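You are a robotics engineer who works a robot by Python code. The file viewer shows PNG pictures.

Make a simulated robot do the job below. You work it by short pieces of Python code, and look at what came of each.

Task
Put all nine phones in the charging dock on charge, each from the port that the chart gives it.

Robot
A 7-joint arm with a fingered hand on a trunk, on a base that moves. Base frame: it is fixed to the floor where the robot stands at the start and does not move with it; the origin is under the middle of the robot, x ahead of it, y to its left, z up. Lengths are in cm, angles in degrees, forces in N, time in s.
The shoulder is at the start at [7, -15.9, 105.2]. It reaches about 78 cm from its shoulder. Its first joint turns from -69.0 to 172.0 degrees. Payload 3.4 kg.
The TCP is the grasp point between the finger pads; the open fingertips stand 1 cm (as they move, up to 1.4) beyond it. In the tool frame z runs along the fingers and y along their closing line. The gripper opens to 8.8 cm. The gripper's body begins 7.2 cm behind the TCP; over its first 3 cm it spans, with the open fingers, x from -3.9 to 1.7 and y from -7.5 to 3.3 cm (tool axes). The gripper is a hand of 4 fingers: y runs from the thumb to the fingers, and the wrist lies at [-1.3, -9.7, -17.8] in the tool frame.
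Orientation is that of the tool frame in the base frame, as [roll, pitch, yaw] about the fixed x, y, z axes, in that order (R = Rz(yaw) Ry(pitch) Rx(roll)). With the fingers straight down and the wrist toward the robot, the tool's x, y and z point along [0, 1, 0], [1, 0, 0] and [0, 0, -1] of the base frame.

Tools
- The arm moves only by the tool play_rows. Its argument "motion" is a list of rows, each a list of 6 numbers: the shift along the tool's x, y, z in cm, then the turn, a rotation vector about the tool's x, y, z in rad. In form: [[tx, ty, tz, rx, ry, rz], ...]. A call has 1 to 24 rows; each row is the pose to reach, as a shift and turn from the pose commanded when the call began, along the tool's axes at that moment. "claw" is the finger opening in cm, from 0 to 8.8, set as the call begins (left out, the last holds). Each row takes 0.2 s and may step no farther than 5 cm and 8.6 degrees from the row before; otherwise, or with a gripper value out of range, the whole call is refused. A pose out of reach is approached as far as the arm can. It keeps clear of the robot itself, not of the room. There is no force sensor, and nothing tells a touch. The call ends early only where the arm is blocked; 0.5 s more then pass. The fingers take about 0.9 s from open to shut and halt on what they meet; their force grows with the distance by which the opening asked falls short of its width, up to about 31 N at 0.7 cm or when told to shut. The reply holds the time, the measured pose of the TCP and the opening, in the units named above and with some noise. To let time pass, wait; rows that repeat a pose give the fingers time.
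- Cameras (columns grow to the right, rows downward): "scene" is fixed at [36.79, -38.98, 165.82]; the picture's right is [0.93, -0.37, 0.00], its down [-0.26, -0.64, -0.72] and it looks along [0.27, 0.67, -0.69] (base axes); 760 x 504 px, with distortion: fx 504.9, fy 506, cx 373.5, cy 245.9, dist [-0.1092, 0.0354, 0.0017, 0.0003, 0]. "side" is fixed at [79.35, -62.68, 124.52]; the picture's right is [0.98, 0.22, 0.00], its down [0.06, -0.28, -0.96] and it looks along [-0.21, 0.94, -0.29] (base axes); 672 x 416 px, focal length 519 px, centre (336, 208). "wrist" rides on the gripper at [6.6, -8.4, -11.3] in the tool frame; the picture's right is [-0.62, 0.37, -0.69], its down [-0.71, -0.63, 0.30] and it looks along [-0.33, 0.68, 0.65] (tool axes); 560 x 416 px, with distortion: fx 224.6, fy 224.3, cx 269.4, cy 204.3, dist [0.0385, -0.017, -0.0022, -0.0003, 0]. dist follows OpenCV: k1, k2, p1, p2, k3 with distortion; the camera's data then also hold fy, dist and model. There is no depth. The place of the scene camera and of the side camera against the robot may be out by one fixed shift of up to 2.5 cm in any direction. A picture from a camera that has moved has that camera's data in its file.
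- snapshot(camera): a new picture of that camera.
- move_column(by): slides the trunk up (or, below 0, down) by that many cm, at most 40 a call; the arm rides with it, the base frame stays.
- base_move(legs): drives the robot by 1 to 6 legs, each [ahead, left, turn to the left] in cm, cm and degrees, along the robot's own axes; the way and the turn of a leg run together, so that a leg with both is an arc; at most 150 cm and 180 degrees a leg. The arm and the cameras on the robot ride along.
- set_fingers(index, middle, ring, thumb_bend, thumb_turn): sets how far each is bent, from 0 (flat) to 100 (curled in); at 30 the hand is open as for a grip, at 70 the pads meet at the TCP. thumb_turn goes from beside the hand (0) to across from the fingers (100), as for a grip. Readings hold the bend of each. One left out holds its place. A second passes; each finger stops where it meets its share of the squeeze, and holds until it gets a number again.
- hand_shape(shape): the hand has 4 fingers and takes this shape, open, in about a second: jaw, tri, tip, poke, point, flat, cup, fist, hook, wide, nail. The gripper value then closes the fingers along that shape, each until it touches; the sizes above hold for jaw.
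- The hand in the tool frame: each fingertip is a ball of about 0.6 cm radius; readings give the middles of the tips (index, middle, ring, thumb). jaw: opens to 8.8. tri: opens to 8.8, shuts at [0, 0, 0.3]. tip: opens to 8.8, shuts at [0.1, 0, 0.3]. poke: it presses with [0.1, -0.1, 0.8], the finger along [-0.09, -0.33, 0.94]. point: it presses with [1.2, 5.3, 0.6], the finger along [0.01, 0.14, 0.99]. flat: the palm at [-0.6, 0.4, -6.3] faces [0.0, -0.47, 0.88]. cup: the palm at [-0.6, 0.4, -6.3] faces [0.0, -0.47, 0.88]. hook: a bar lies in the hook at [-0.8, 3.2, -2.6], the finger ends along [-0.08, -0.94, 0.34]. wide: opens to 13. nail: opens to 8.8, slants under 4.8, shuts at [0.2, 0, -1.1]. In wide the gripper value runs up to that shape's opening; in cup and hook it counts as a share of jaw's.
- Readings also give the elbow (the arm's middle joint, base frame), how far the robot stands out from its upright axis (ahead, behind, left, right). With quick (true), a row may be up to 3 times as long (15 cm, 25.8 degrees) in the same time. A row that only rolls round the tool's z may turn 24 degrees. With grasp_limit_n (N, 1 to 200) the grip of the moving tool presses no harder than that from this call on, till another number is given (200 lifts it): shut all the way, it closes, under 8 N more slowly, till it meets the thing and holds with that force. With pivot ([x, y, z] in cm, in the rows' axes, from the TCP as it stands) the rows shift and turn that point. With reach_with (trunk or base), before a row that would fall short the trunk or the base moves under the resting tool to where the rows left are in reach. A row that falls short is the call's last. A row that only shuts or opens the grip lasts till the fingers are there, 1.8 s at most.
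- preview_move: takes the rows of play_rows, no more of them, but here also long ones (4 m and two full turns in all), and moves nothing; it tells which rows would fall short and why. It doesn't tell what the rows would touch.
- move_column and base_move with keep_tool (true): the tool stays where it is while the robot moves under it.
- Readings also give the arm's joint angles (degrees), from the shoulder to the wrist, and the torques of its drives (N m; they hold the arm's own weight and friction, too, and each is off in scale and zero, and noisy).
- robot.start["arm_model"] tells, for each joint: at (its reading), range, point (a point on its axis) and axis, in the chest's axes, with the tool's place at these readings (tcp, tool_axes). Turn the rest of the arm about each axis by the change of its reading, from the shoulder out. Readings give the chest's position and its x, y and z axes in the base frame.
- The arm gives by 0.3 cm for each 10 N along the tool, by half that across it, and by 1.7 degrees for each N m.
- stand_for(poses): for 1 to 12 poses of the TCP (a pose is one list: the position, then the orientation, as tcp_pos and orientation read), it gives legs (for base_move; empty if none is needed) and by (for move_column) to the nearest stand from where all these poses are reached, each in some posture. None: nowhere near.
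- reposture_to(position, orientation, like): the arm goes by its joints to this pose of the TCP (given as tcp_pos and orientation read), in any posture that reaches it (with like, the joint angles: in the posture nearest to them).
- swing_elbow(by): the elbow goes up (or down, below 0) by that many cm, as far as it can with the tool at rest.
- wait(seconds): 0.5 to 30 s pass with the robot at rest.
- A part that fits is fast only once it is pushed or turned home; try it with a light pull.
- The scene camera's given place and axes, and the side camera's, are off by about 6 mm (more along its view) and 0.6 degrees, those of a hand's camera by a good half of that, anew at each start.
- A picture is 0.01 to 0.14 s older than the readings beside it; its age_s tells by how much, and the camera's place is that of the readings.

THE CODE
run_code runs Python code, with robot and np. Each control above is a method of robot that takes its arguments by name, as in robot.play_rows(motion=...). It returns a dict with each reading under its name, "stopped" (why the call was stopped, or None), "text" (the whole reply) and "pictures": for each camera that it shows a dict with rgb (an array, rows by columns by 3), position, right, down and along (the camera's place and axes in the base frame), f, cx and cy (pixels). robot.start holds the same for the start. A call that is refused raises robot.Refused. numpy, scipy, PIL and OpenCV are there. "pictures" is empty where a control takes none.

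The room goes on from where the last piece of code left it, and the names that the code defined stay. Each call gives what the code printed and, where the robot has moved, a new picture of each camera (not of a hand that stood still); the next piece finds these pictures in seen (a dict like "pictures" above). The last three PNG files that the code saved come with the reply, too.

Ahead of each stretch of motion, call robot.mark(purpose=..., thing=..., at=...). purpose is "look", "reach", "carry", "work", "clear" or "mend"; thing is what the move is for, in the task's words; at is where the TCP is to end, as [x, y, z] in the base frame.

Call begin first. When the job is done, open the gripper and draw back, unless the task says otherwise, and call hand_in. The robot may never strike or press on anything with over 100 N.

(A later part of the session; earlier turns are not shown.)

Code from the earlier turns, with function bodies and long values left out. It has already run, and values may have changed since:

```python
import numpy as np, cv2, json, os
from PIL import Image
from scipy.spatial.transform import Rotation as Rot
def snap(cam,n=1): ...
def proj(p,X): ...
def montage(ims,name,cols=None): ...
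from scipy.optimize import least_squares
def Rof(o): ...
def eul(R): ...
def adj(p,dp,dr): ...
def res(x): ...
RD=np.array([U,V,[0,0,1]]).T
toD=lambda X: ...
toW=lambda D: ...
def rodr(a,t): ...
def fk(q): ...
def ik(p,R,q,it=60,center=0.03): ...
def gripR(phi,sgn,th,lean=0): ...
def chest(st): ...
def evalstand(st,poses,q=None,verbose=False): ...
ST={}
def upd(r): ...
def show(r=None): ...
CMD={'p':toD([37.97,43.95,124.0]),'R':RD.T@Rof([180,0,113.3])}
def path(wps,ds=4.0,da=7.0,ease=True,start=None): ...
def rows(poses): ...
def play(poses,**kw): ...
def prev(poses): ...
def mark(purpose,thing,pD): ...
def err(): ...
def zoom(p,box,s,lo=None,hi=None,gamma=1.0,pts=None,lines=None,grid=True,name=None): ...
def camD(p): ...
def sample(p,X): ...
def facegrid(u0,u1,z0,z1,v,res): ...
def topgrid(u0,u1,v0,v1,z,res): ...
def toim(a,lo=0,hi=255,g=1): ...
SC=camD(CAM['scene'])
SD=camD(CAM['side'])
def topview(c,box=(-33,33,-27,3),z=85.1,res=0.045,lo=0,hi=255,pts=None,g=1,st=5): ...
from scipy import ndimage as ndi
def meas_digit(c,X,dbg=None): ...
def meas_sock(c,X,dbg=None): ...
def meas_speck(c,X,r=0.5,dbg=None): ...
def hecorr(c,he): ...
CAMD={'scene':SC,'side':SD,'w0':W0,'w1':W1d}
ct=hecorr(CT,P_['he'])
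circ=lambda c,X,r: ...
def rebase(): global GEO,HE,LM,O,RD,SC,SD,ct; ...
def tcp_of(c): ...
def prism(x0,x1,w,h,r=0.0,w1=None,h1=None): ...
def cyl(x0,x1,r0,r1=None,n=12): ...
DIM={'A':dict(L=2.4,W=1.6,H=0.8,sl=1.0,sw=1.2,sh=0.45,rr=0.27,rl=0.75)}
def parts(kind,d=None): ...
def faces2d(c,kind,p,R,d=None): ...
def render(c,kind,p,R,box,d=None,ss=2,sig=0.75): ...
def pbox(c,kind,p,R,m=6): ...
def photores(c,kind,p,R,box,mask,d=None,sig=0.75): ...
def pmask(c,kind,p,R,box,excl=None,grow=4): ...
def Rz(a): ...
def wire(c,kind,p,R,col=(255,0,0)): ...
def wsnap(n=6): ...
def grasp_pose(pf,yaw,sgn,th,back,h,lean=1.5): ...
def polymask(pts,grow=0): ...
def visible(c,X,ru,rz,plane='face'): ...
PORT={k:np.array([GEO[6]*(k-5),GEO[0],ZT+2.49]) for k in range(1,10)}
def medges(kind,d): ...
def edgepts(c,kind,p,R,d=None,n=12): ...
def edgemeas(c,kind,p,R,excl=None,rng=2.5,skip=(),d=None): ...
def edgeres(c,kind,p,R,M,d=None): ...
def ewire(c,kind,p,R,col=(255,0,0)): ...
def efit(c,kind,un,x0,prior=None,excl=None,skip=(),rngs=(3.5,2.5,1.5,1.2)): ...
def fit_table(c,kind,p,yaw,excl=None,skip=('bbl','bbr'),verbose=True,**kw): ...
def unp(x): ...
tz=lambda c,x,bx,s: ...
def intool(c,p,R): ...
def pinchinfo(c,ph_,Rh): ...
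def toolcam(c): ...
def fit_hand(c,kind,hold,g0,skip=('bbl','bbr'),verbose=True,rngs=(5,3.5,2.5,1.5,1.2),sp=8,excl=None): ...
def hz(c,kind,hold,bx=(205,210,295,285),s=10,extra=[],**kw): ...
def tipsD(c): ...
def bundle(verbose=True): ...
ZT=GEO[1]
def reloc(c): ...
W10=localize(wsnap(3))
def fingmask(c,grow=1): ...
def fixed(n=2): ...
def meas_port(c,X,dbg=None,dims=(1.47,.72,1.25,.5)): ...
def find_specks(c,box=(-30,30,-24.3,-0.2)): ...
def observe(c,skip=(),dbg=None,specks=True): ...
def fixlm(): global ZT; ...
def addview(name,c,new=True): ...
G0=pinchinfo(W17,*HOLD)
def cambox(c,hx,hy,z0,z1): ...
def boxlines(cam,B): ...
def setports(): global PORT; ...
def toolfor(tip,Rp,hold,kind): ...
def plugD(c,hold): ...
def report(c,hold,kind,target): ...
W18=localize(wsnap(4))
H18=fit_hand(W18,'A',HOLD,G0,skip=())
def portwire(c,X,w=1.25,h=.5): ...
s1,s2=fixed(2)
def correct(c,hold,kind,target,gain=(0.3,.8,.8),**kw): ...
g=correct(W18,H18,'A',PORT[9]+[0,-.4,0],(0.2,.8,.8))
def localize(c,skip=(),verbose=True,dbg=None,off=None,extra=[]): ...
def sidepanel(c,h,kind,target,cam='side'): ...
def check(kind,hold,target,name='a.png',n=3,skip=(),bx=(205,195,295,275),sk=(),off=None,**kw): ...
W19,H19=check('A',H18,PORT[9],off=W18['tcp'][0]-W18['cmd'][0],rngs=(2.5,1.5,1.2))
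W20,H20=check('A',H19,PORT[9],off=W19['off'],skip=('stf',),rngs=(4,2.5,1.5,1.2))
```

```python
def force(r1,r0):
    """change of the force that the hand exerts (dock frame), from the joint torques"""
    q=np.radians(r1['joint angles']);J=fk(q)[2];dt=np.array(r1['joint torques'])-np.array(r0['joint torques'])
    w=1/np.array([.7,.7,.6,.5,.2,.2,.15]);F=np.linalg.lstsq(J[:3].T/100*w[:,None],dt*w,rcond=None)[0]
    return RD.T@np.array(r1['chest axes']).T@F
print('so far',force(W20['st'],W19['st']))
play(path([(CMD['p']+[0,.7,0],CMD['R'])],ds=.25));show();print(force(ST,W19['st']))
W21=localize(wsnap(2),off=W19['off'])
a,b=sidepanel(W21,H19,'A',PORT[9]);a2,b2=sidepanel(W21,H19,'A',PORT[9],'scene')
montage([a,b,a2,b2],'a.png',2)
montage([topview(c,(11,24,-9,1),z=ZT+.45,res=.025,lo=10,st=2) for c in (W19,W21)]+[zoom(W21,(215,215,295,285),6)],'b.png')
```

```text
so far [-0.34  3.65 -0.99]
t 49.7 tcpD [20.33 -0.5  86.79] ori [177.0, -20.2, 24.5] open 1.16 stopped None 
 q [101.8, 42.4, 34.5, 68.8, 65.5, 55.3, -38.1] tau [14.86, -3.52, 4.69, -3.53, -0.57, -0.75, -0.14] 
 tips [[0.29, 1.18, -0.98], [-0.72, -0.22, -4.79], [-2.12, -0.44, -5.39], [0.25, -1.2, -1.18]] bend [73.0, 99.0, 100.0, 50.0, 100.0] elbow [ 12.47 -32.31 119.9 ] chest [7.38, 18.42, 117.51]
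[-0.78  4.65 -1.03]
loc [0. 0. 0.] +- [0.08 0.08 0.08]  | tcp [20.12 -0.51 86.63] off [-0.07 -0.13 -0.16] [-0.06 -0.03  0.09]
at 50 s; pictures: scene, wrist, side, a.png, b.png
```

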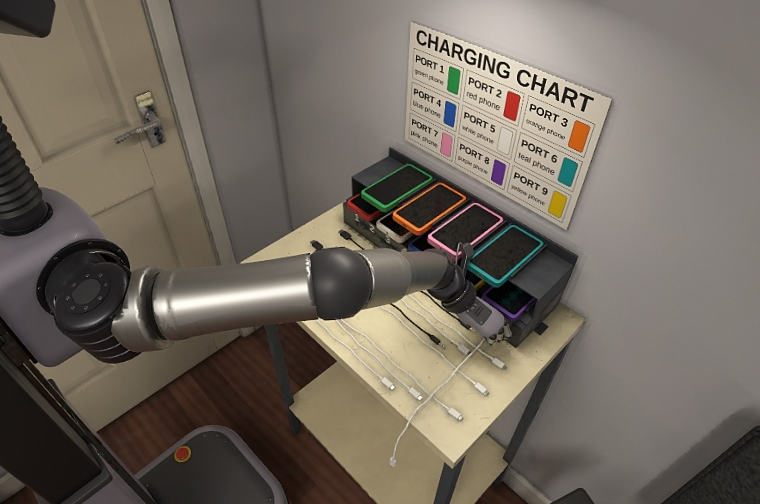

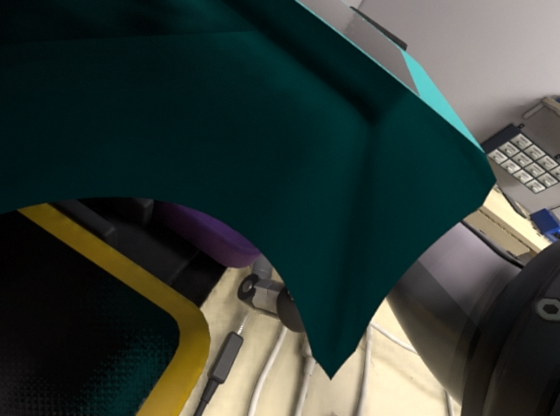

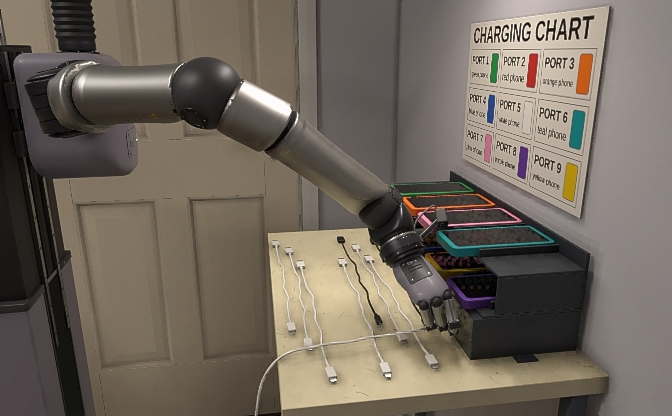

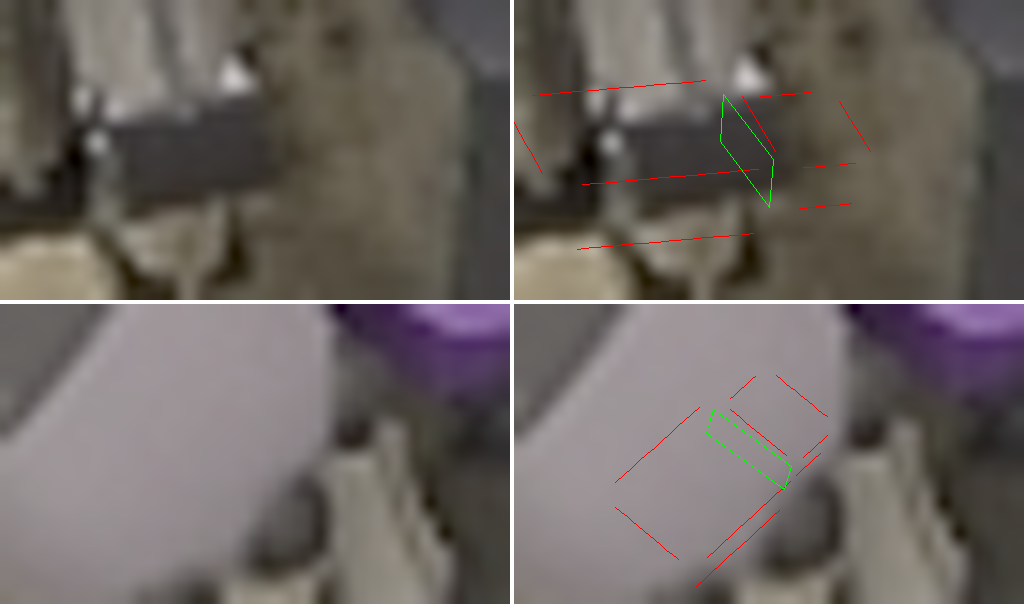

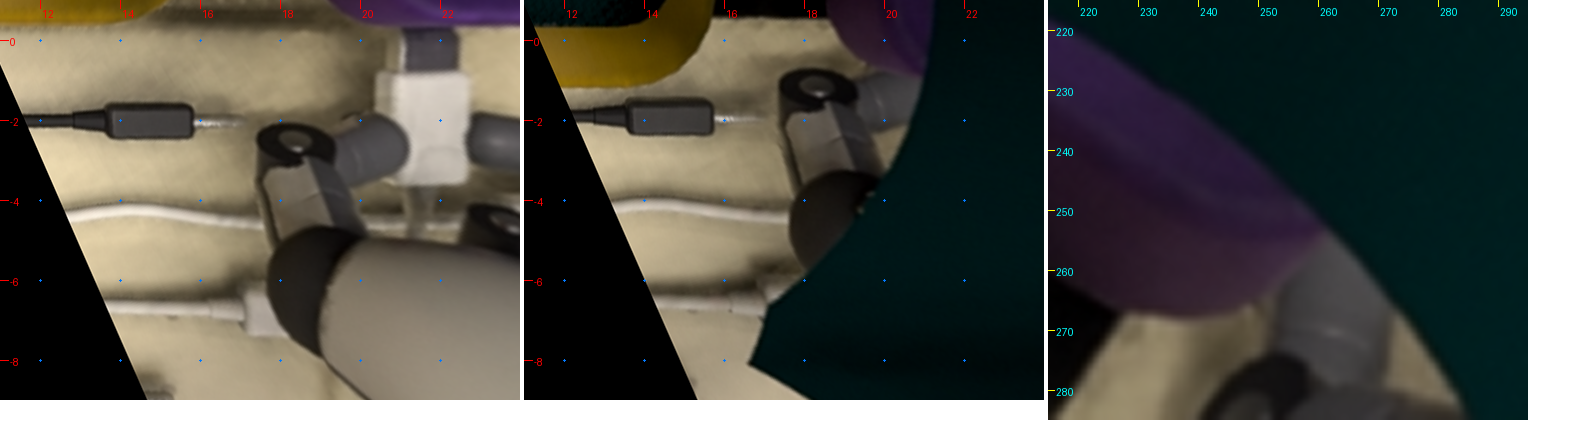

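```python
s3,s4=fixed(2)
def cordtrace(s,z,vs,u0,u1):
    out=[]
    for v in vs:
        G=topgrid(u0,u1,v-.1,v+.1,z,.04);a=sample(s,G);g=(a[...,2]/a[...,0]).mean(0);g=ndi.gaussian_filter1d(g,3);out.append(G[0,g.argmax(),0])
    return np.array(out)
montage([topview(s,(15,28,-42,-4),z=ZT+.6,res=.045,lo=40,st=2) for s in (s1,s3)]+[zoom(s,(380,440,410,476),12) for s in(s1,s3)],'a.png')
montage([zoom(s,(385,300,470,350),9,gamma=.7) for s in(s2,s4)],'b.png')
```

```text
at 50 s; pictures: a.png, b.png
```

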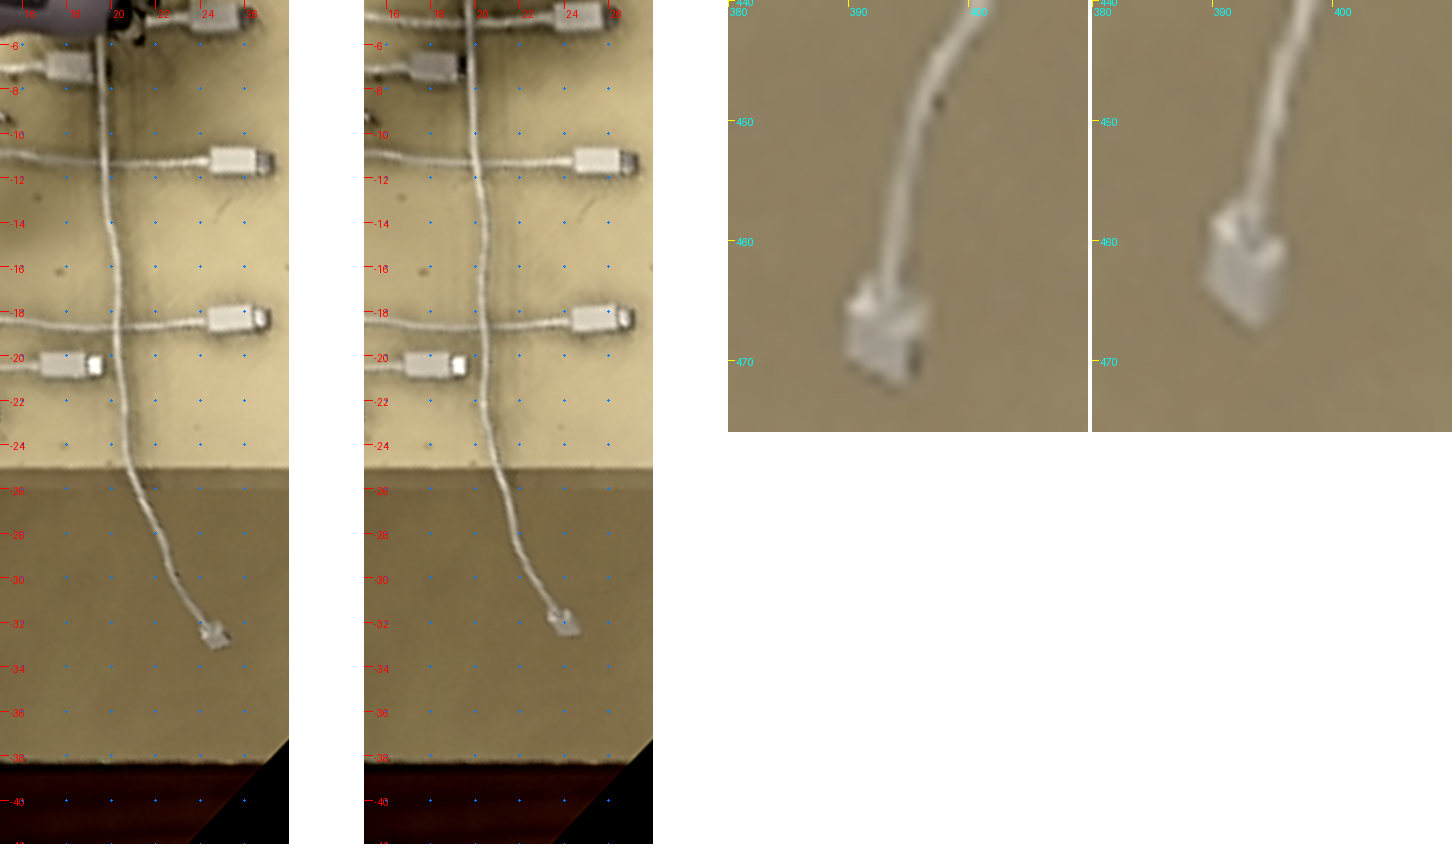

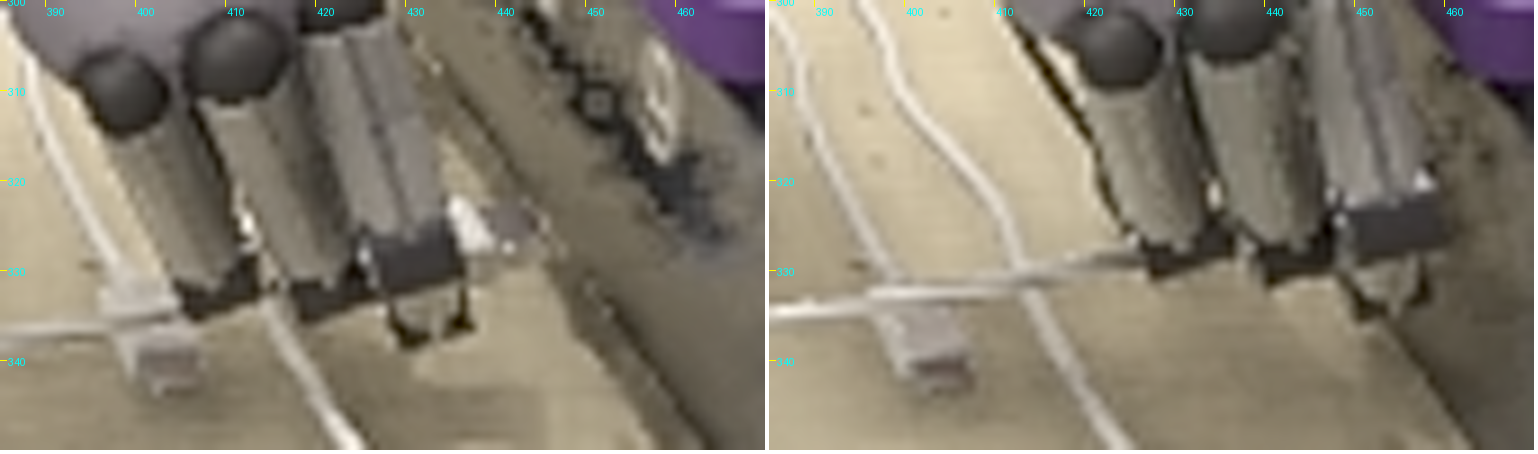

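```python
def pinch_pt(): return np.array(ST['fingertips'])[[0,3]].mean(0)
def about(pose,dR,pt=None):
    p,R=pose;c=p+R@(pinch_pt() if pt is None else pt);return c+dR@(p-c),dR@R
Ru=lambda a:rodr([1,0,0],np.radians(a))
g=about((CMD['p'],CMD['R']),Ru(9))
play(path([g],da=3.2));show();print(force(ST,W19['st']))
play([g],claw=0,grasp_limit_n=15);show();print(force(ST,W19['st']))
W22=localize(wsnap(2),off=W21['off']);s5,s6=fixed(2)
montage([zoom(W22,(205,195,305,290),7),zoom(s6,(400,205,470,345),5,gamma=.7),zoom(s5,(380,440,410,476),12)],'a.png')
```

```text
t 50.7 tcpD [20.09 -0.43 86.87] ori [176.4, -28.9, 24.7] open 1.17 stopped None 
 q [103.0, 45.0, 32.7, 75.0, 53.6, 53.2, -22.9] tau [15.14, -2.6, 4.44, -2.74, -0.71, -0.39, -0.08] 
 tips [[0.29, 1.18, -0.98], [-0.72, -0.22, -4.79], [-2.12, -0.44, -5.39], [0.25, -1.2, -1.18]] bend [73.0, 99.0, 100.0, 50.0, 100.0] elbow [ 13.8  -32.75 120.04] chest [7.42, 18.41, 117.5]
[-1.43  1.75  0.96]
t 51.8 tcpD [20.27 -0.38 86.96] ori [176.8, -29.2, 24.6] open 0.97 stopped None 
 q [103.0, 45.3, 32.8, 75.0, 53.5, 52.7, -22.7] tau [15.31, -3.79, 5.12, -2.15, -0.8, -0.85, -0.16] 
 tips [[0.86, 1.05, -1.08], [-0.73, -0.21, -4.95], [-2.11, -0.45, -5.48], [0.12, -1.22, -1.19]] bend [73.0, 100.0, 100.0, 50.0, 100.0] elbow [ 13.66 -33.15 119.81] chest [7.34, 18.4, 117.6]
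[-3.21  3.12  0.46]
loc [0. 0. 0.] +- [0.08 0.08 0.08]  | tcp [20.16 -0.34 86.7 ] off [-0.03 -0.14 -0.12] [ 0.05  0.4  -0.04]
at 52 s; pictures: scene, wrist, side
```

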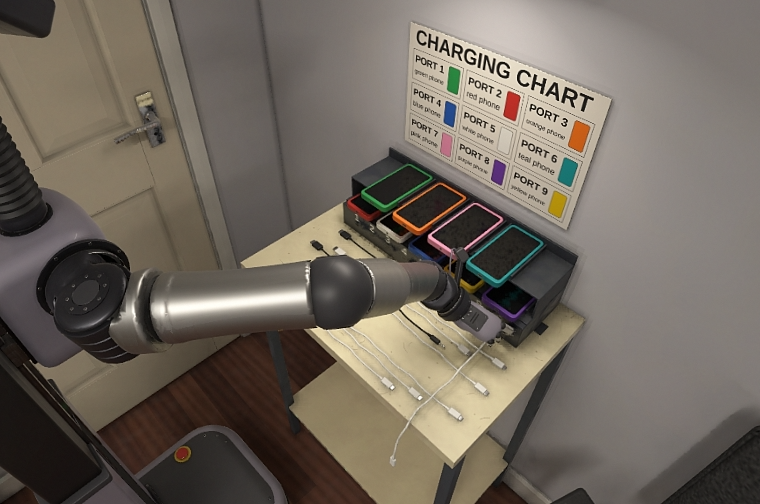

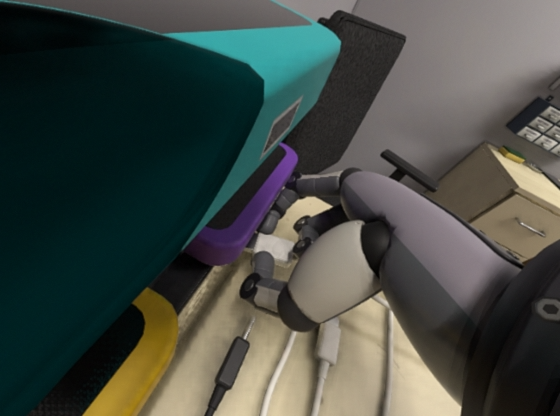

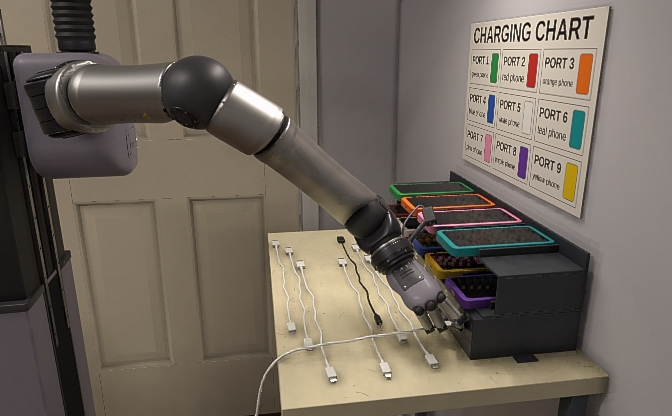

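View /workdir/runs/start0/a.png

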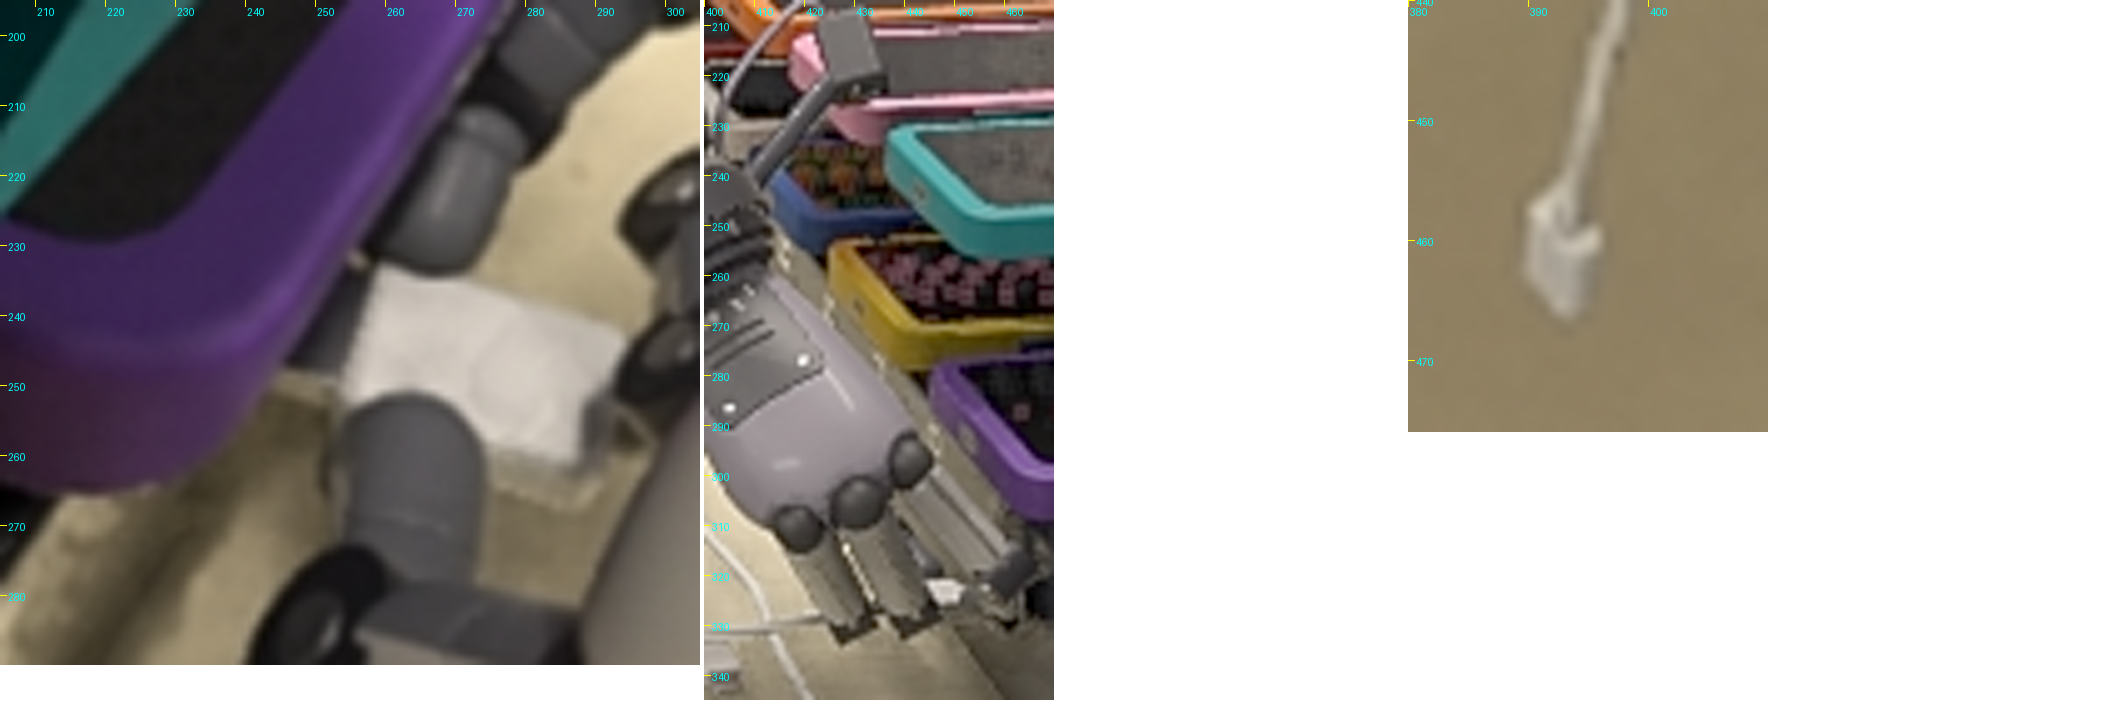

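```python
d=DIM['A'];i_=.04
cor=np.array([(-i_,-d['W']/2+i_,d['H']/2),(-i_,d['W']/2-i_,d['H']/2),(-d['L']+i_,-d['W']/2+i_,d['H']/2),(-d['L']+i_,d['W']/2-i_,d['H']/2)])
uvs=np.array([(258,232),(253.3,250.5),(295,242.5),(287.5,260.5)])
tp=np.array(ST['fingertips'])[[0,3]]
def un(x): return H19[0]+x[:3],H19[1]@Rot.from_rotvec(np.radians(x[3:])).as_matrix()
def f(x):
    p,R=un(x);g=(tp-p)@R;return np.r_[((proj(ct,cor@R.T+p)-uvs)/.6).ravel(),g[:,1].mean()/.05,(g[:,2].mean()-.33)/.15,x[3]/10,x[4]/15]
s=least_squares(f,np.zeros(6));H22=un(s.x);print(s.x,s.fun,(tp-H22[0])@H22[1]);report(W22,H22,'A',PORT[9])
a,b=sidepanel(W22,H22,'A',PORT[9])
montage([hz(W22,'A',H22,(225,205,305,280),8,extra=[portwire(W22,PORT[9])],gamma=.7),topview(W22,(11,27,-9,2),z=ZT+.45,res=.028,lo=10,st=2)],'a.png');montage([a,b],'b.png')
```

```text
[-0.77 -0.15 -0.12 -5.43 23.63  7.96] [ 2.34  0.44 -2.12 -0.65 -2.38 -0.84  2.17  0.91 -0.06  0.43 -0.54  1.58] [[-0.5  -1.16  0.63]
 [-0.87  1.15  0.16]]
tip-target [-0.2   0.33 -0.29] roll,pitch(down+),yaw [-0.16 13.18  7.17]
at 52 s; pictures: a.png, b.png
```

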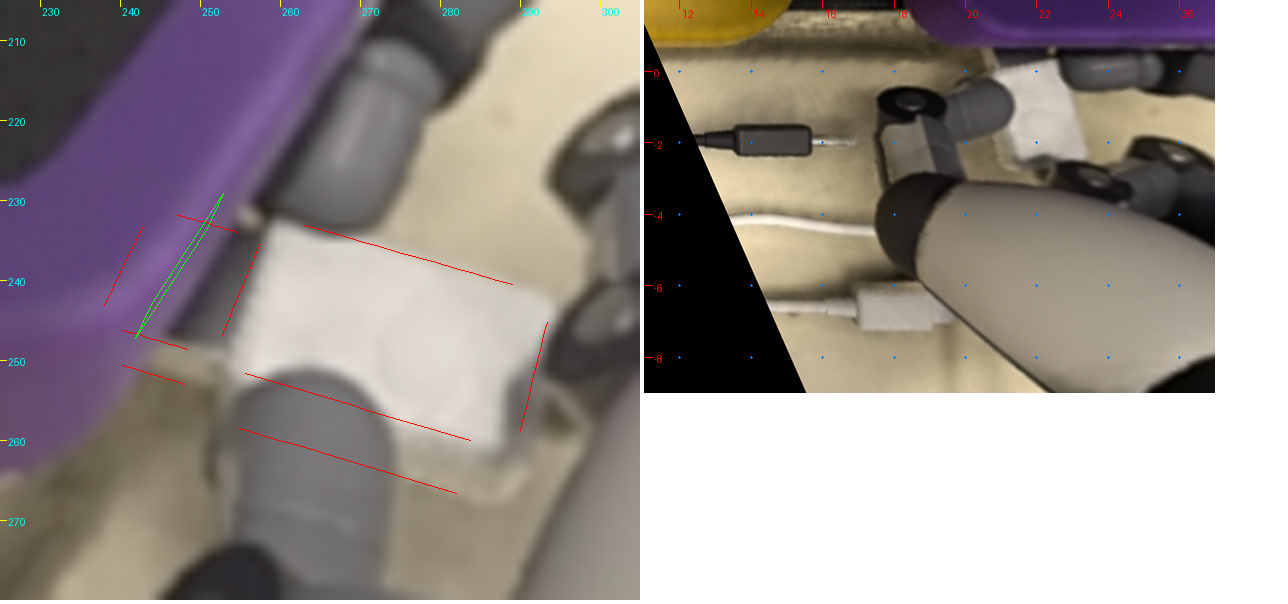

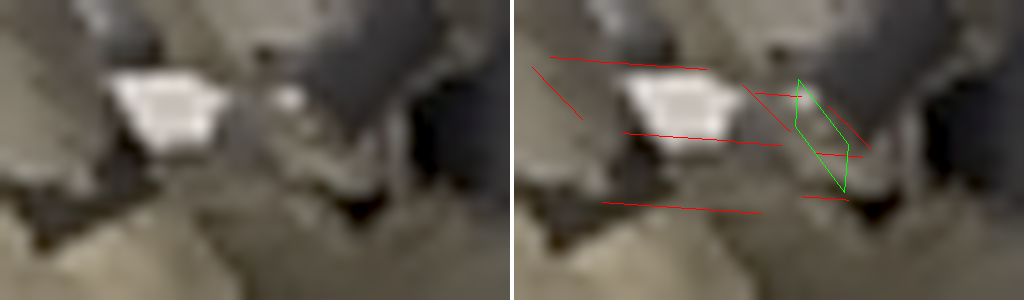

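```python
ims=[toim(sample(c,facegrid(X[0]-1.2,X[0]+1.2,X[2]-.7,X[2]+.7,X[1],.005)),lo,hi) for c,X,lo,hi in [(CAMD['w17'],PORT[9],10,120),(CAMD['w15'],PORT[8],0,120),(CAMD['w15'],PORT[9],10,120),(reloc(W10),PORT[2],10,110),(reloc(W10),PORT[4],10,110),(W18,LM['teal'],0,160),(CAMD['w15'],LM['purple'],0,160),(reloc(W10),LM['green'],0,160),(reloc(W10),LM['white'],0,220)]]
montage(ims,'a.png',3)
montage([zoom(W18,(90,0,200,80),6,hi=170,gamma=.7),zoom(CAMD['w17'],(20,155,200,300),4.5)],'b.png')
```

```text
at 52 s; pictures: a.png, b.png
```

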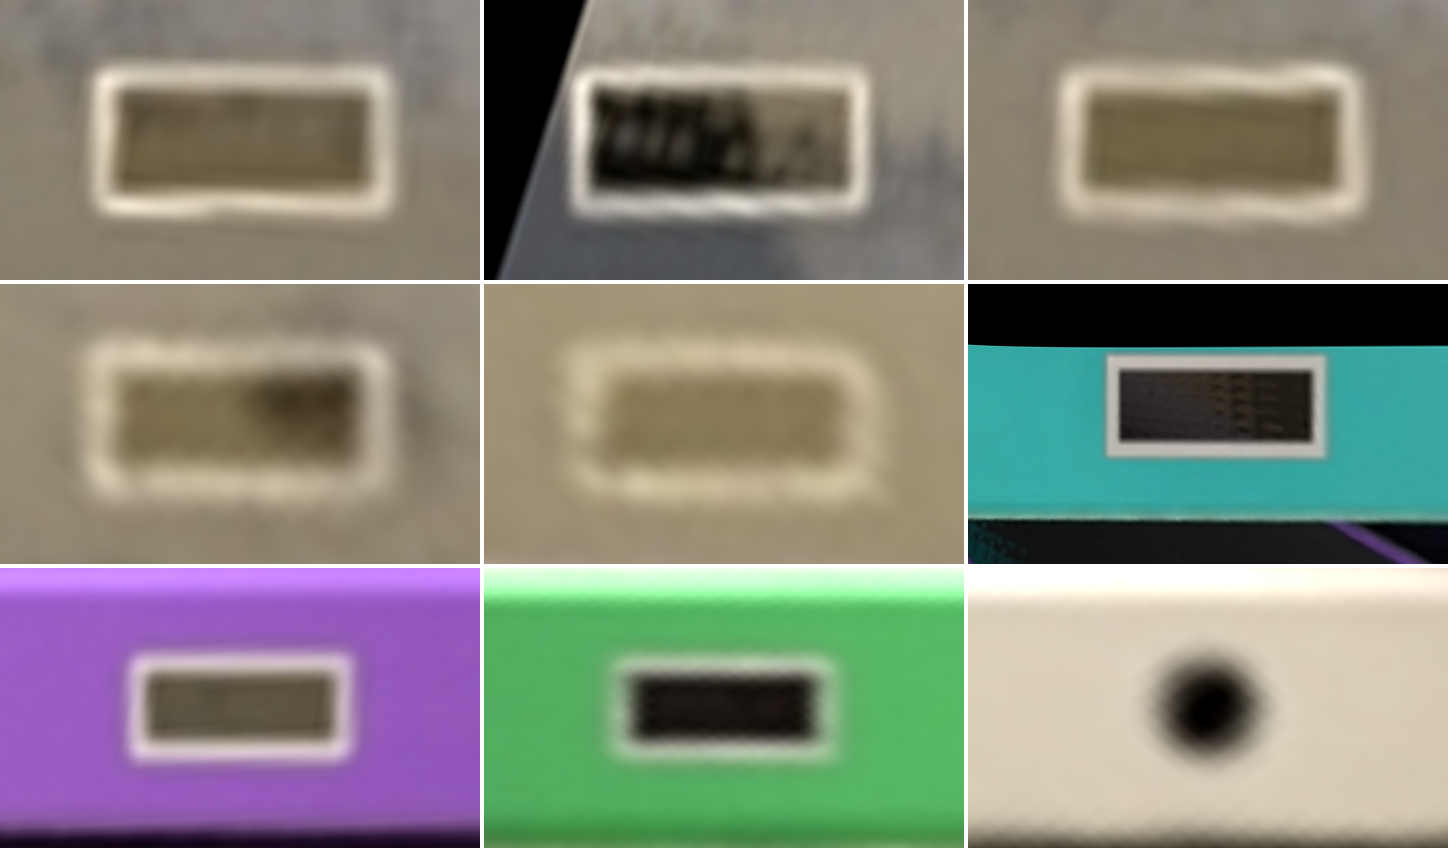

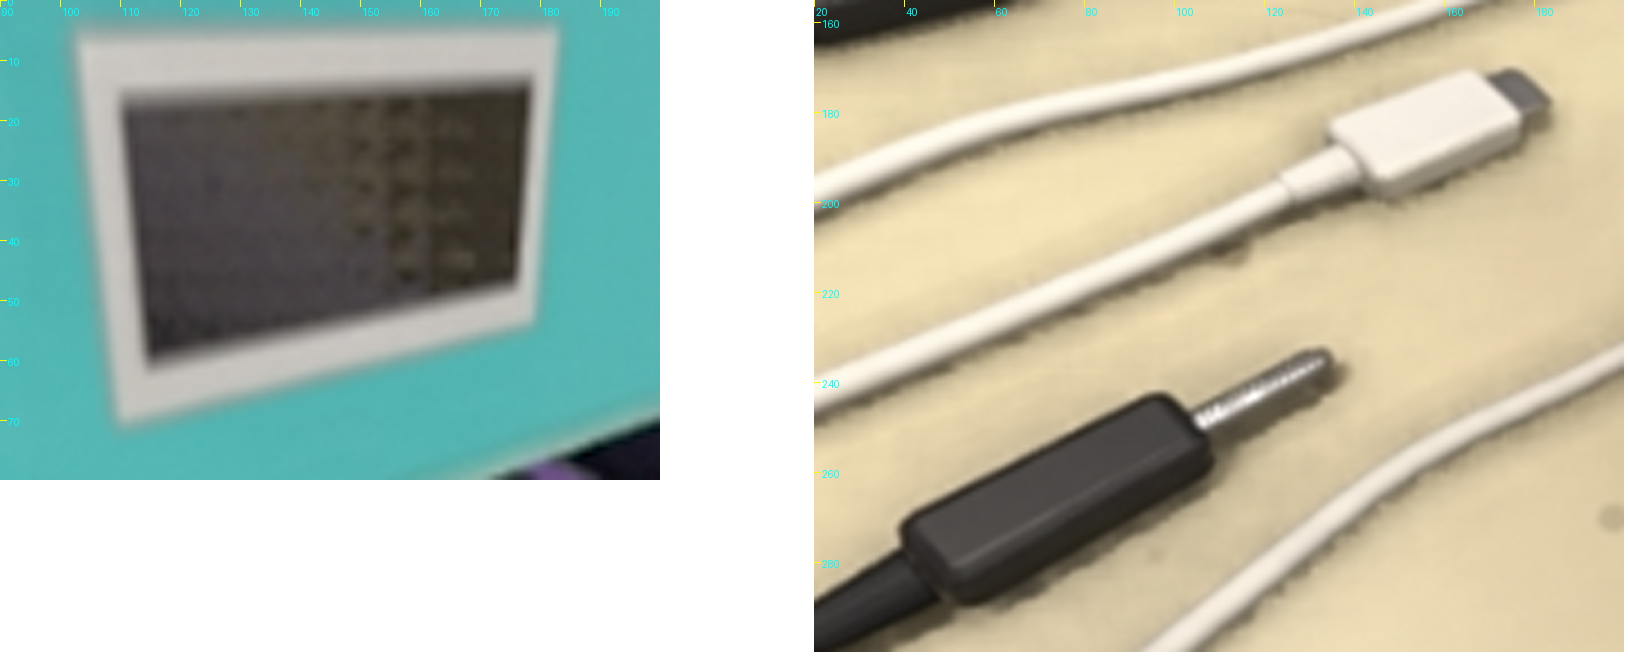

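```python
mark('mend','USB plug into port 9',CMD['p'])
play([(CMD['p']+[0,0,.05],CMD['R'])]*2,claw=0,grasp_limit_n=4);show();print(force(ST,W19['st']))
W23=localize(wsnap(2),off=W21['off']);s5,s6=fixed(1)
montage([zoom(W23,(225,200,310,285),7,gamma=.8),zoom(s6,(425,295,470,345),12,gamma=.7)],'a.png')
```

```text
t 52.8 tcpD [20.04 -0.31 86.98] ori [176.9, -29.4, 24.9] open 1.06 stopped None 
 q [103.1, 45.3, 32.8, 75.2, 53.4, 52.6, -22.7] tau [13.58, -2.83, 4.03, -3.11, -0.5, -0.22, -0.15] 
 tips [[0.28, 1.16, -1.03], [-0.73, -0.21, -4.95], [-2.11, -0.45, -5.48], [-0.01, -1.31, -1.24]] bend [73.0, 100.0, 100.0, 50.0, 100.0] elbow [ 13.66 -33.15 119.81] chest [7.39, 18.4, 117.63]
[-0.28  2.12 -1.27]
loc [0. 0. 0.] +- [0.08 0.08 0.08]  | tcp [20.08 -0.32 86.74] off [-0.11 -0.12 -0.13] [0.11 0.34 0.23]
at 53 s; pictures: scene, wrist, side, a.png
```

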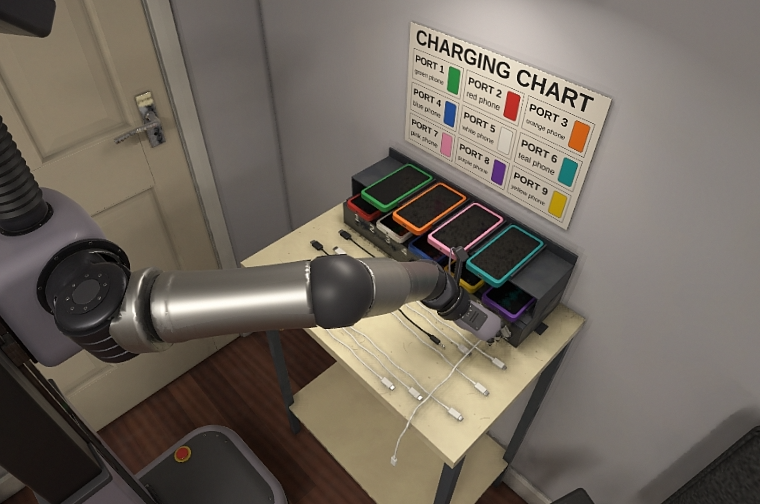

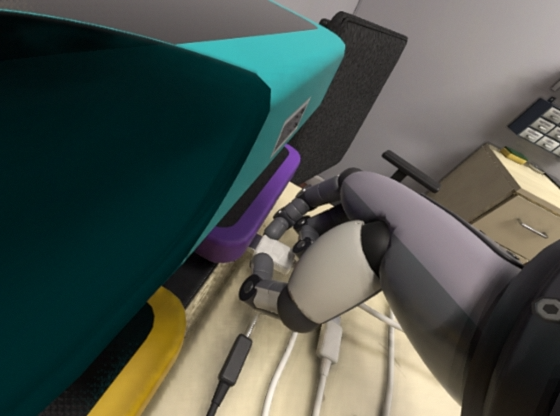

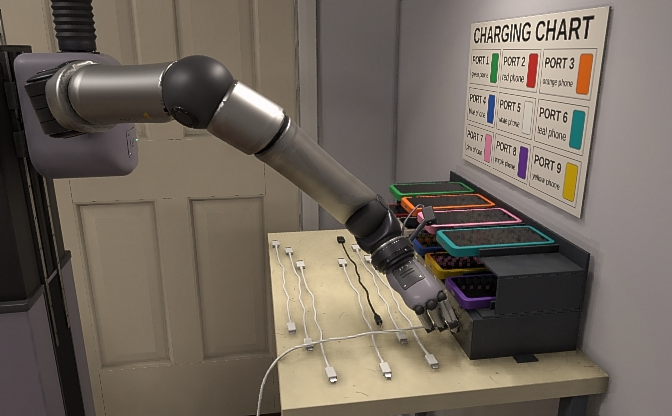

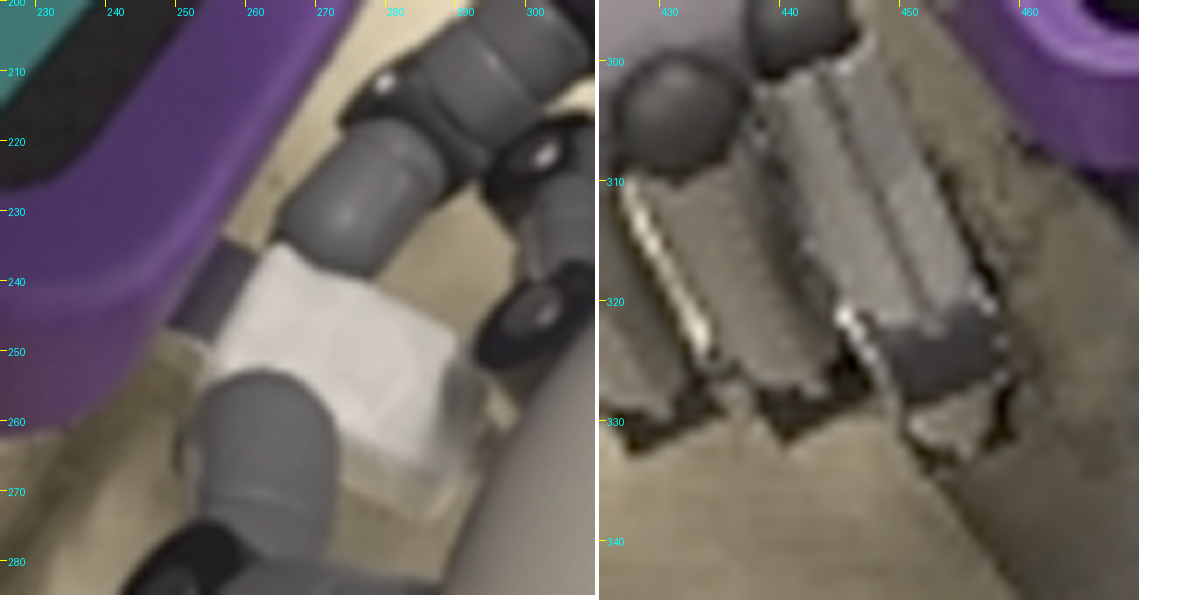

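```python
play([(CMD['p'],CMD['R'])],claw=2.1);show();print(force(ST,W19['st']))
W24=localize(wsnap(2),off=W21['off']);s5,s6=fixed(1)
montage([zoom(W24,(225,200,310,285),7,gamma=.8),zoom(s6,(400,295,470,350),10,gamma=.7)],'a.png')
```

```text
t 54.3 tcpD [19.96 -0.14 86.84] ori [176.9, -29.3, 24.9] open 2.11 stopped None 
 q [102.9, 45.1, 32.9, 74.8, 53.5, 52.5, -22.9] tau [13.44, -1.73, 3.19, -2.88, -0.37, 0.22, -0.17] 
 tips [[0.16, 1.66, -1.03], [-0.76, -0.25, -3.95], [-2.06, -0.68, -4.66], [0.18, -1.64, -1.08]] bend [71.0, 94.0, 96.0, 50.0, 100.0] elbow [ 13.67 -32.74 120.03] chest [7.59, 18.44, 117.69]
[ 0.15 -1.14  0.05]
loc [0. 0. 0.] +- [0.08 0.08 0.08]  | tcp [20.1  -0.31 86.72] off [-0.09 -0.11 -0.15] [-0.02  0.4   0.25]
at 54 s; pictures: scene, wrist, side, a.png
```

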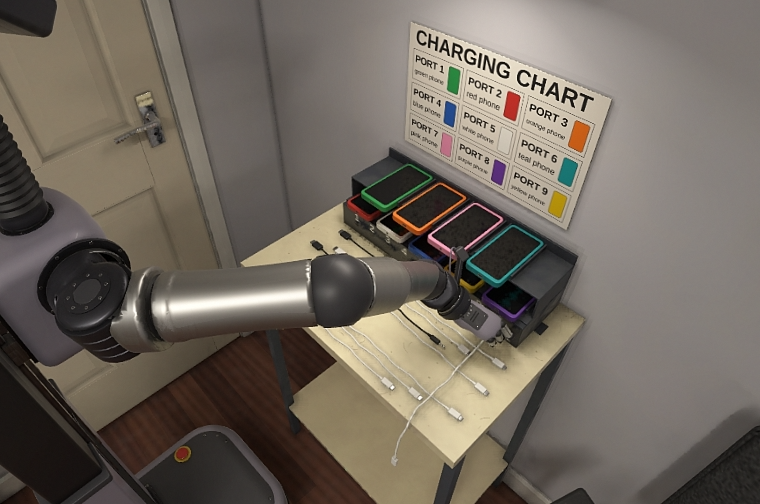

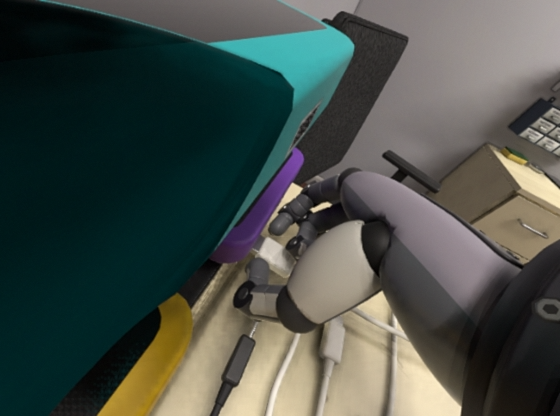

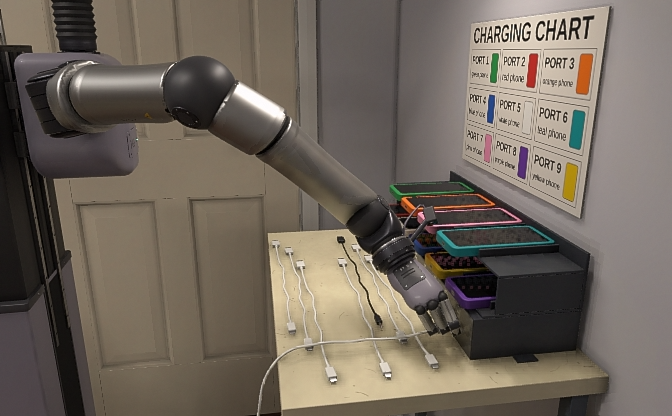

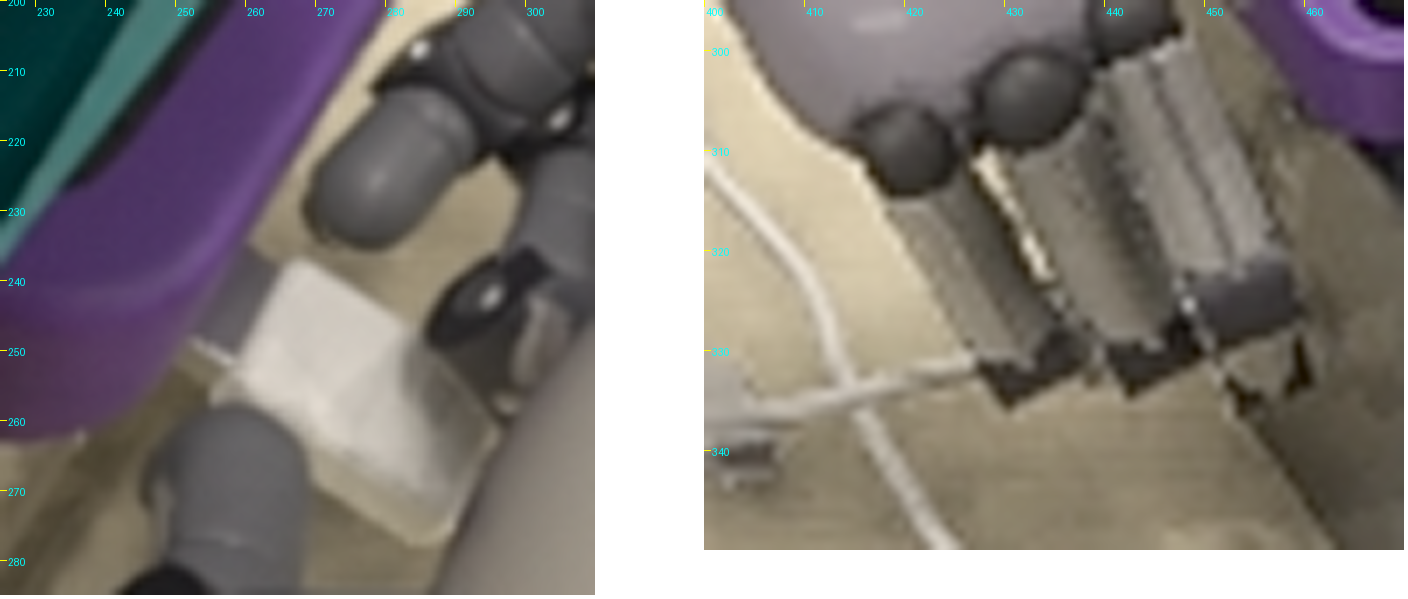

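```python
play(path([(CMD['p']+[0,-1.25,-.05],CMD['R'])],ds=.6));show()
W25=localize(wsnap(4),off=W18['tcp'][0]-W18['cmd'][0])
def meas_sock2(c,X,dbg=None,rnd=False):
    """rim template match, also for close views"""
    res=.015;G=facegrid(X[0]-1.1,X[0]+1.1,X[2]-.75,X[2]+.75,X[1],res);a=sample(c,G)
    ok=(a.sum(2)>0)
    uu,zz=np.meshgrid(np.arange(-.72+res/2,.72,res),np.arange(-.36+res/2,.36,res))
    pu=np.linalg.norm(np.diff(proj(c,[X,X+[.1,0,0]]),axis=0))*10;pz=np.linalg.norm(np.diff(proj(c,[X,X+[0,0,.1]]),axis=0))*10
    if rnd: T=-(np.hypot(uu,zz)<.23)*1.;g=a.mean(2)
    else: T=1.0*((abs(uu)<.55)&(abs(zz)<.26))-1.3*((abs(uu)<.485)&(abs(zz)<.175));g=a.min(2)
    T=ndi.gaussian_filter(T,(.8/pz/res,.8/pu/res)).astype(np.float32)
    m=cv2.matchTemplate(g.astype(np.float32),T,cv2.TM_CCOEFF_NORMED);j=np.unravel_index(m.argmax(),m.shape)
    Y=X+[(j[1]-(m.shape[1]-1)/2)*res,0,-(j[0]-(m.shape[0]-1)/2)*res]
    if dbg is not None: dbg.append(toim(a))
    return proj(c,Y)[0],Y,m.max()
dbg=[]
for c in (W18,W22,W23,W24,W25):
    m=meas_sock2(c,LM['teal'],dbg);print(m[1]-LM['teal'],round(float(m[2]),2),c['position']-LM['teal'])
montage([zoom(W25,(205,190,300,280),7,gamma=.8,lines=[portwire(W25,PORT[9])]),topview(W25,(11,29,-9,2),z=ZT,res=.028,lo=10,st=2,pts=[LM[k] for k in LM if k[0]=='s'])],'a.png');montage(dbg,'b.png')
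```

```text
t 55.3 tcpD [19.97 -1.52 86.88] ori [176.9, -29.3, 24.9] open 2.11 stopped None 
 q [104.7, 47.1, 31.8, 79.2, 51.2, 53.8, -20.6] tau [13.51, -1.45, 3.18, -2.51, -0.45, 0.32, -0.12] 
 tips [[0.16, 1.66, -1.03], [-0.76, -0.25, -3.95], [-2.06, -0.68, -4.66], [0.18, -1.64, -1.08]] bend [71.0, 93.0, 95.0, 50.0, 100.0] elbow [ 14.39 -33.55 120.31] chest [7.57, 18.42, 117.69]
loc [-0.02  0.02 -0.02] +- [0.07 0.04 0.03] teal:0.0 | tcp [20.05 -1.46 86.7 ] off [-0.14 -0.01 -0.13] [0.09 0.37 0.27]
[0.04 0.   0.09] 0.92 [-2.38 -1.87  1.19]
[ 0.19  0.   -0.09] 0.32 [-2.75 -0.34  1.16]
[-0.38  0.    0.12] 0.29 [-2.84 -0.37  1.2 ]
[ 0.38  0.   -0.19] 0.59 [-2.8  -0.33  1.19]
[0.01 0.   0.  ] 0.88 [-2.86 -1.51  1.16]
at 55 s; pictures: scene, wrist, side, a.png, b.png
```

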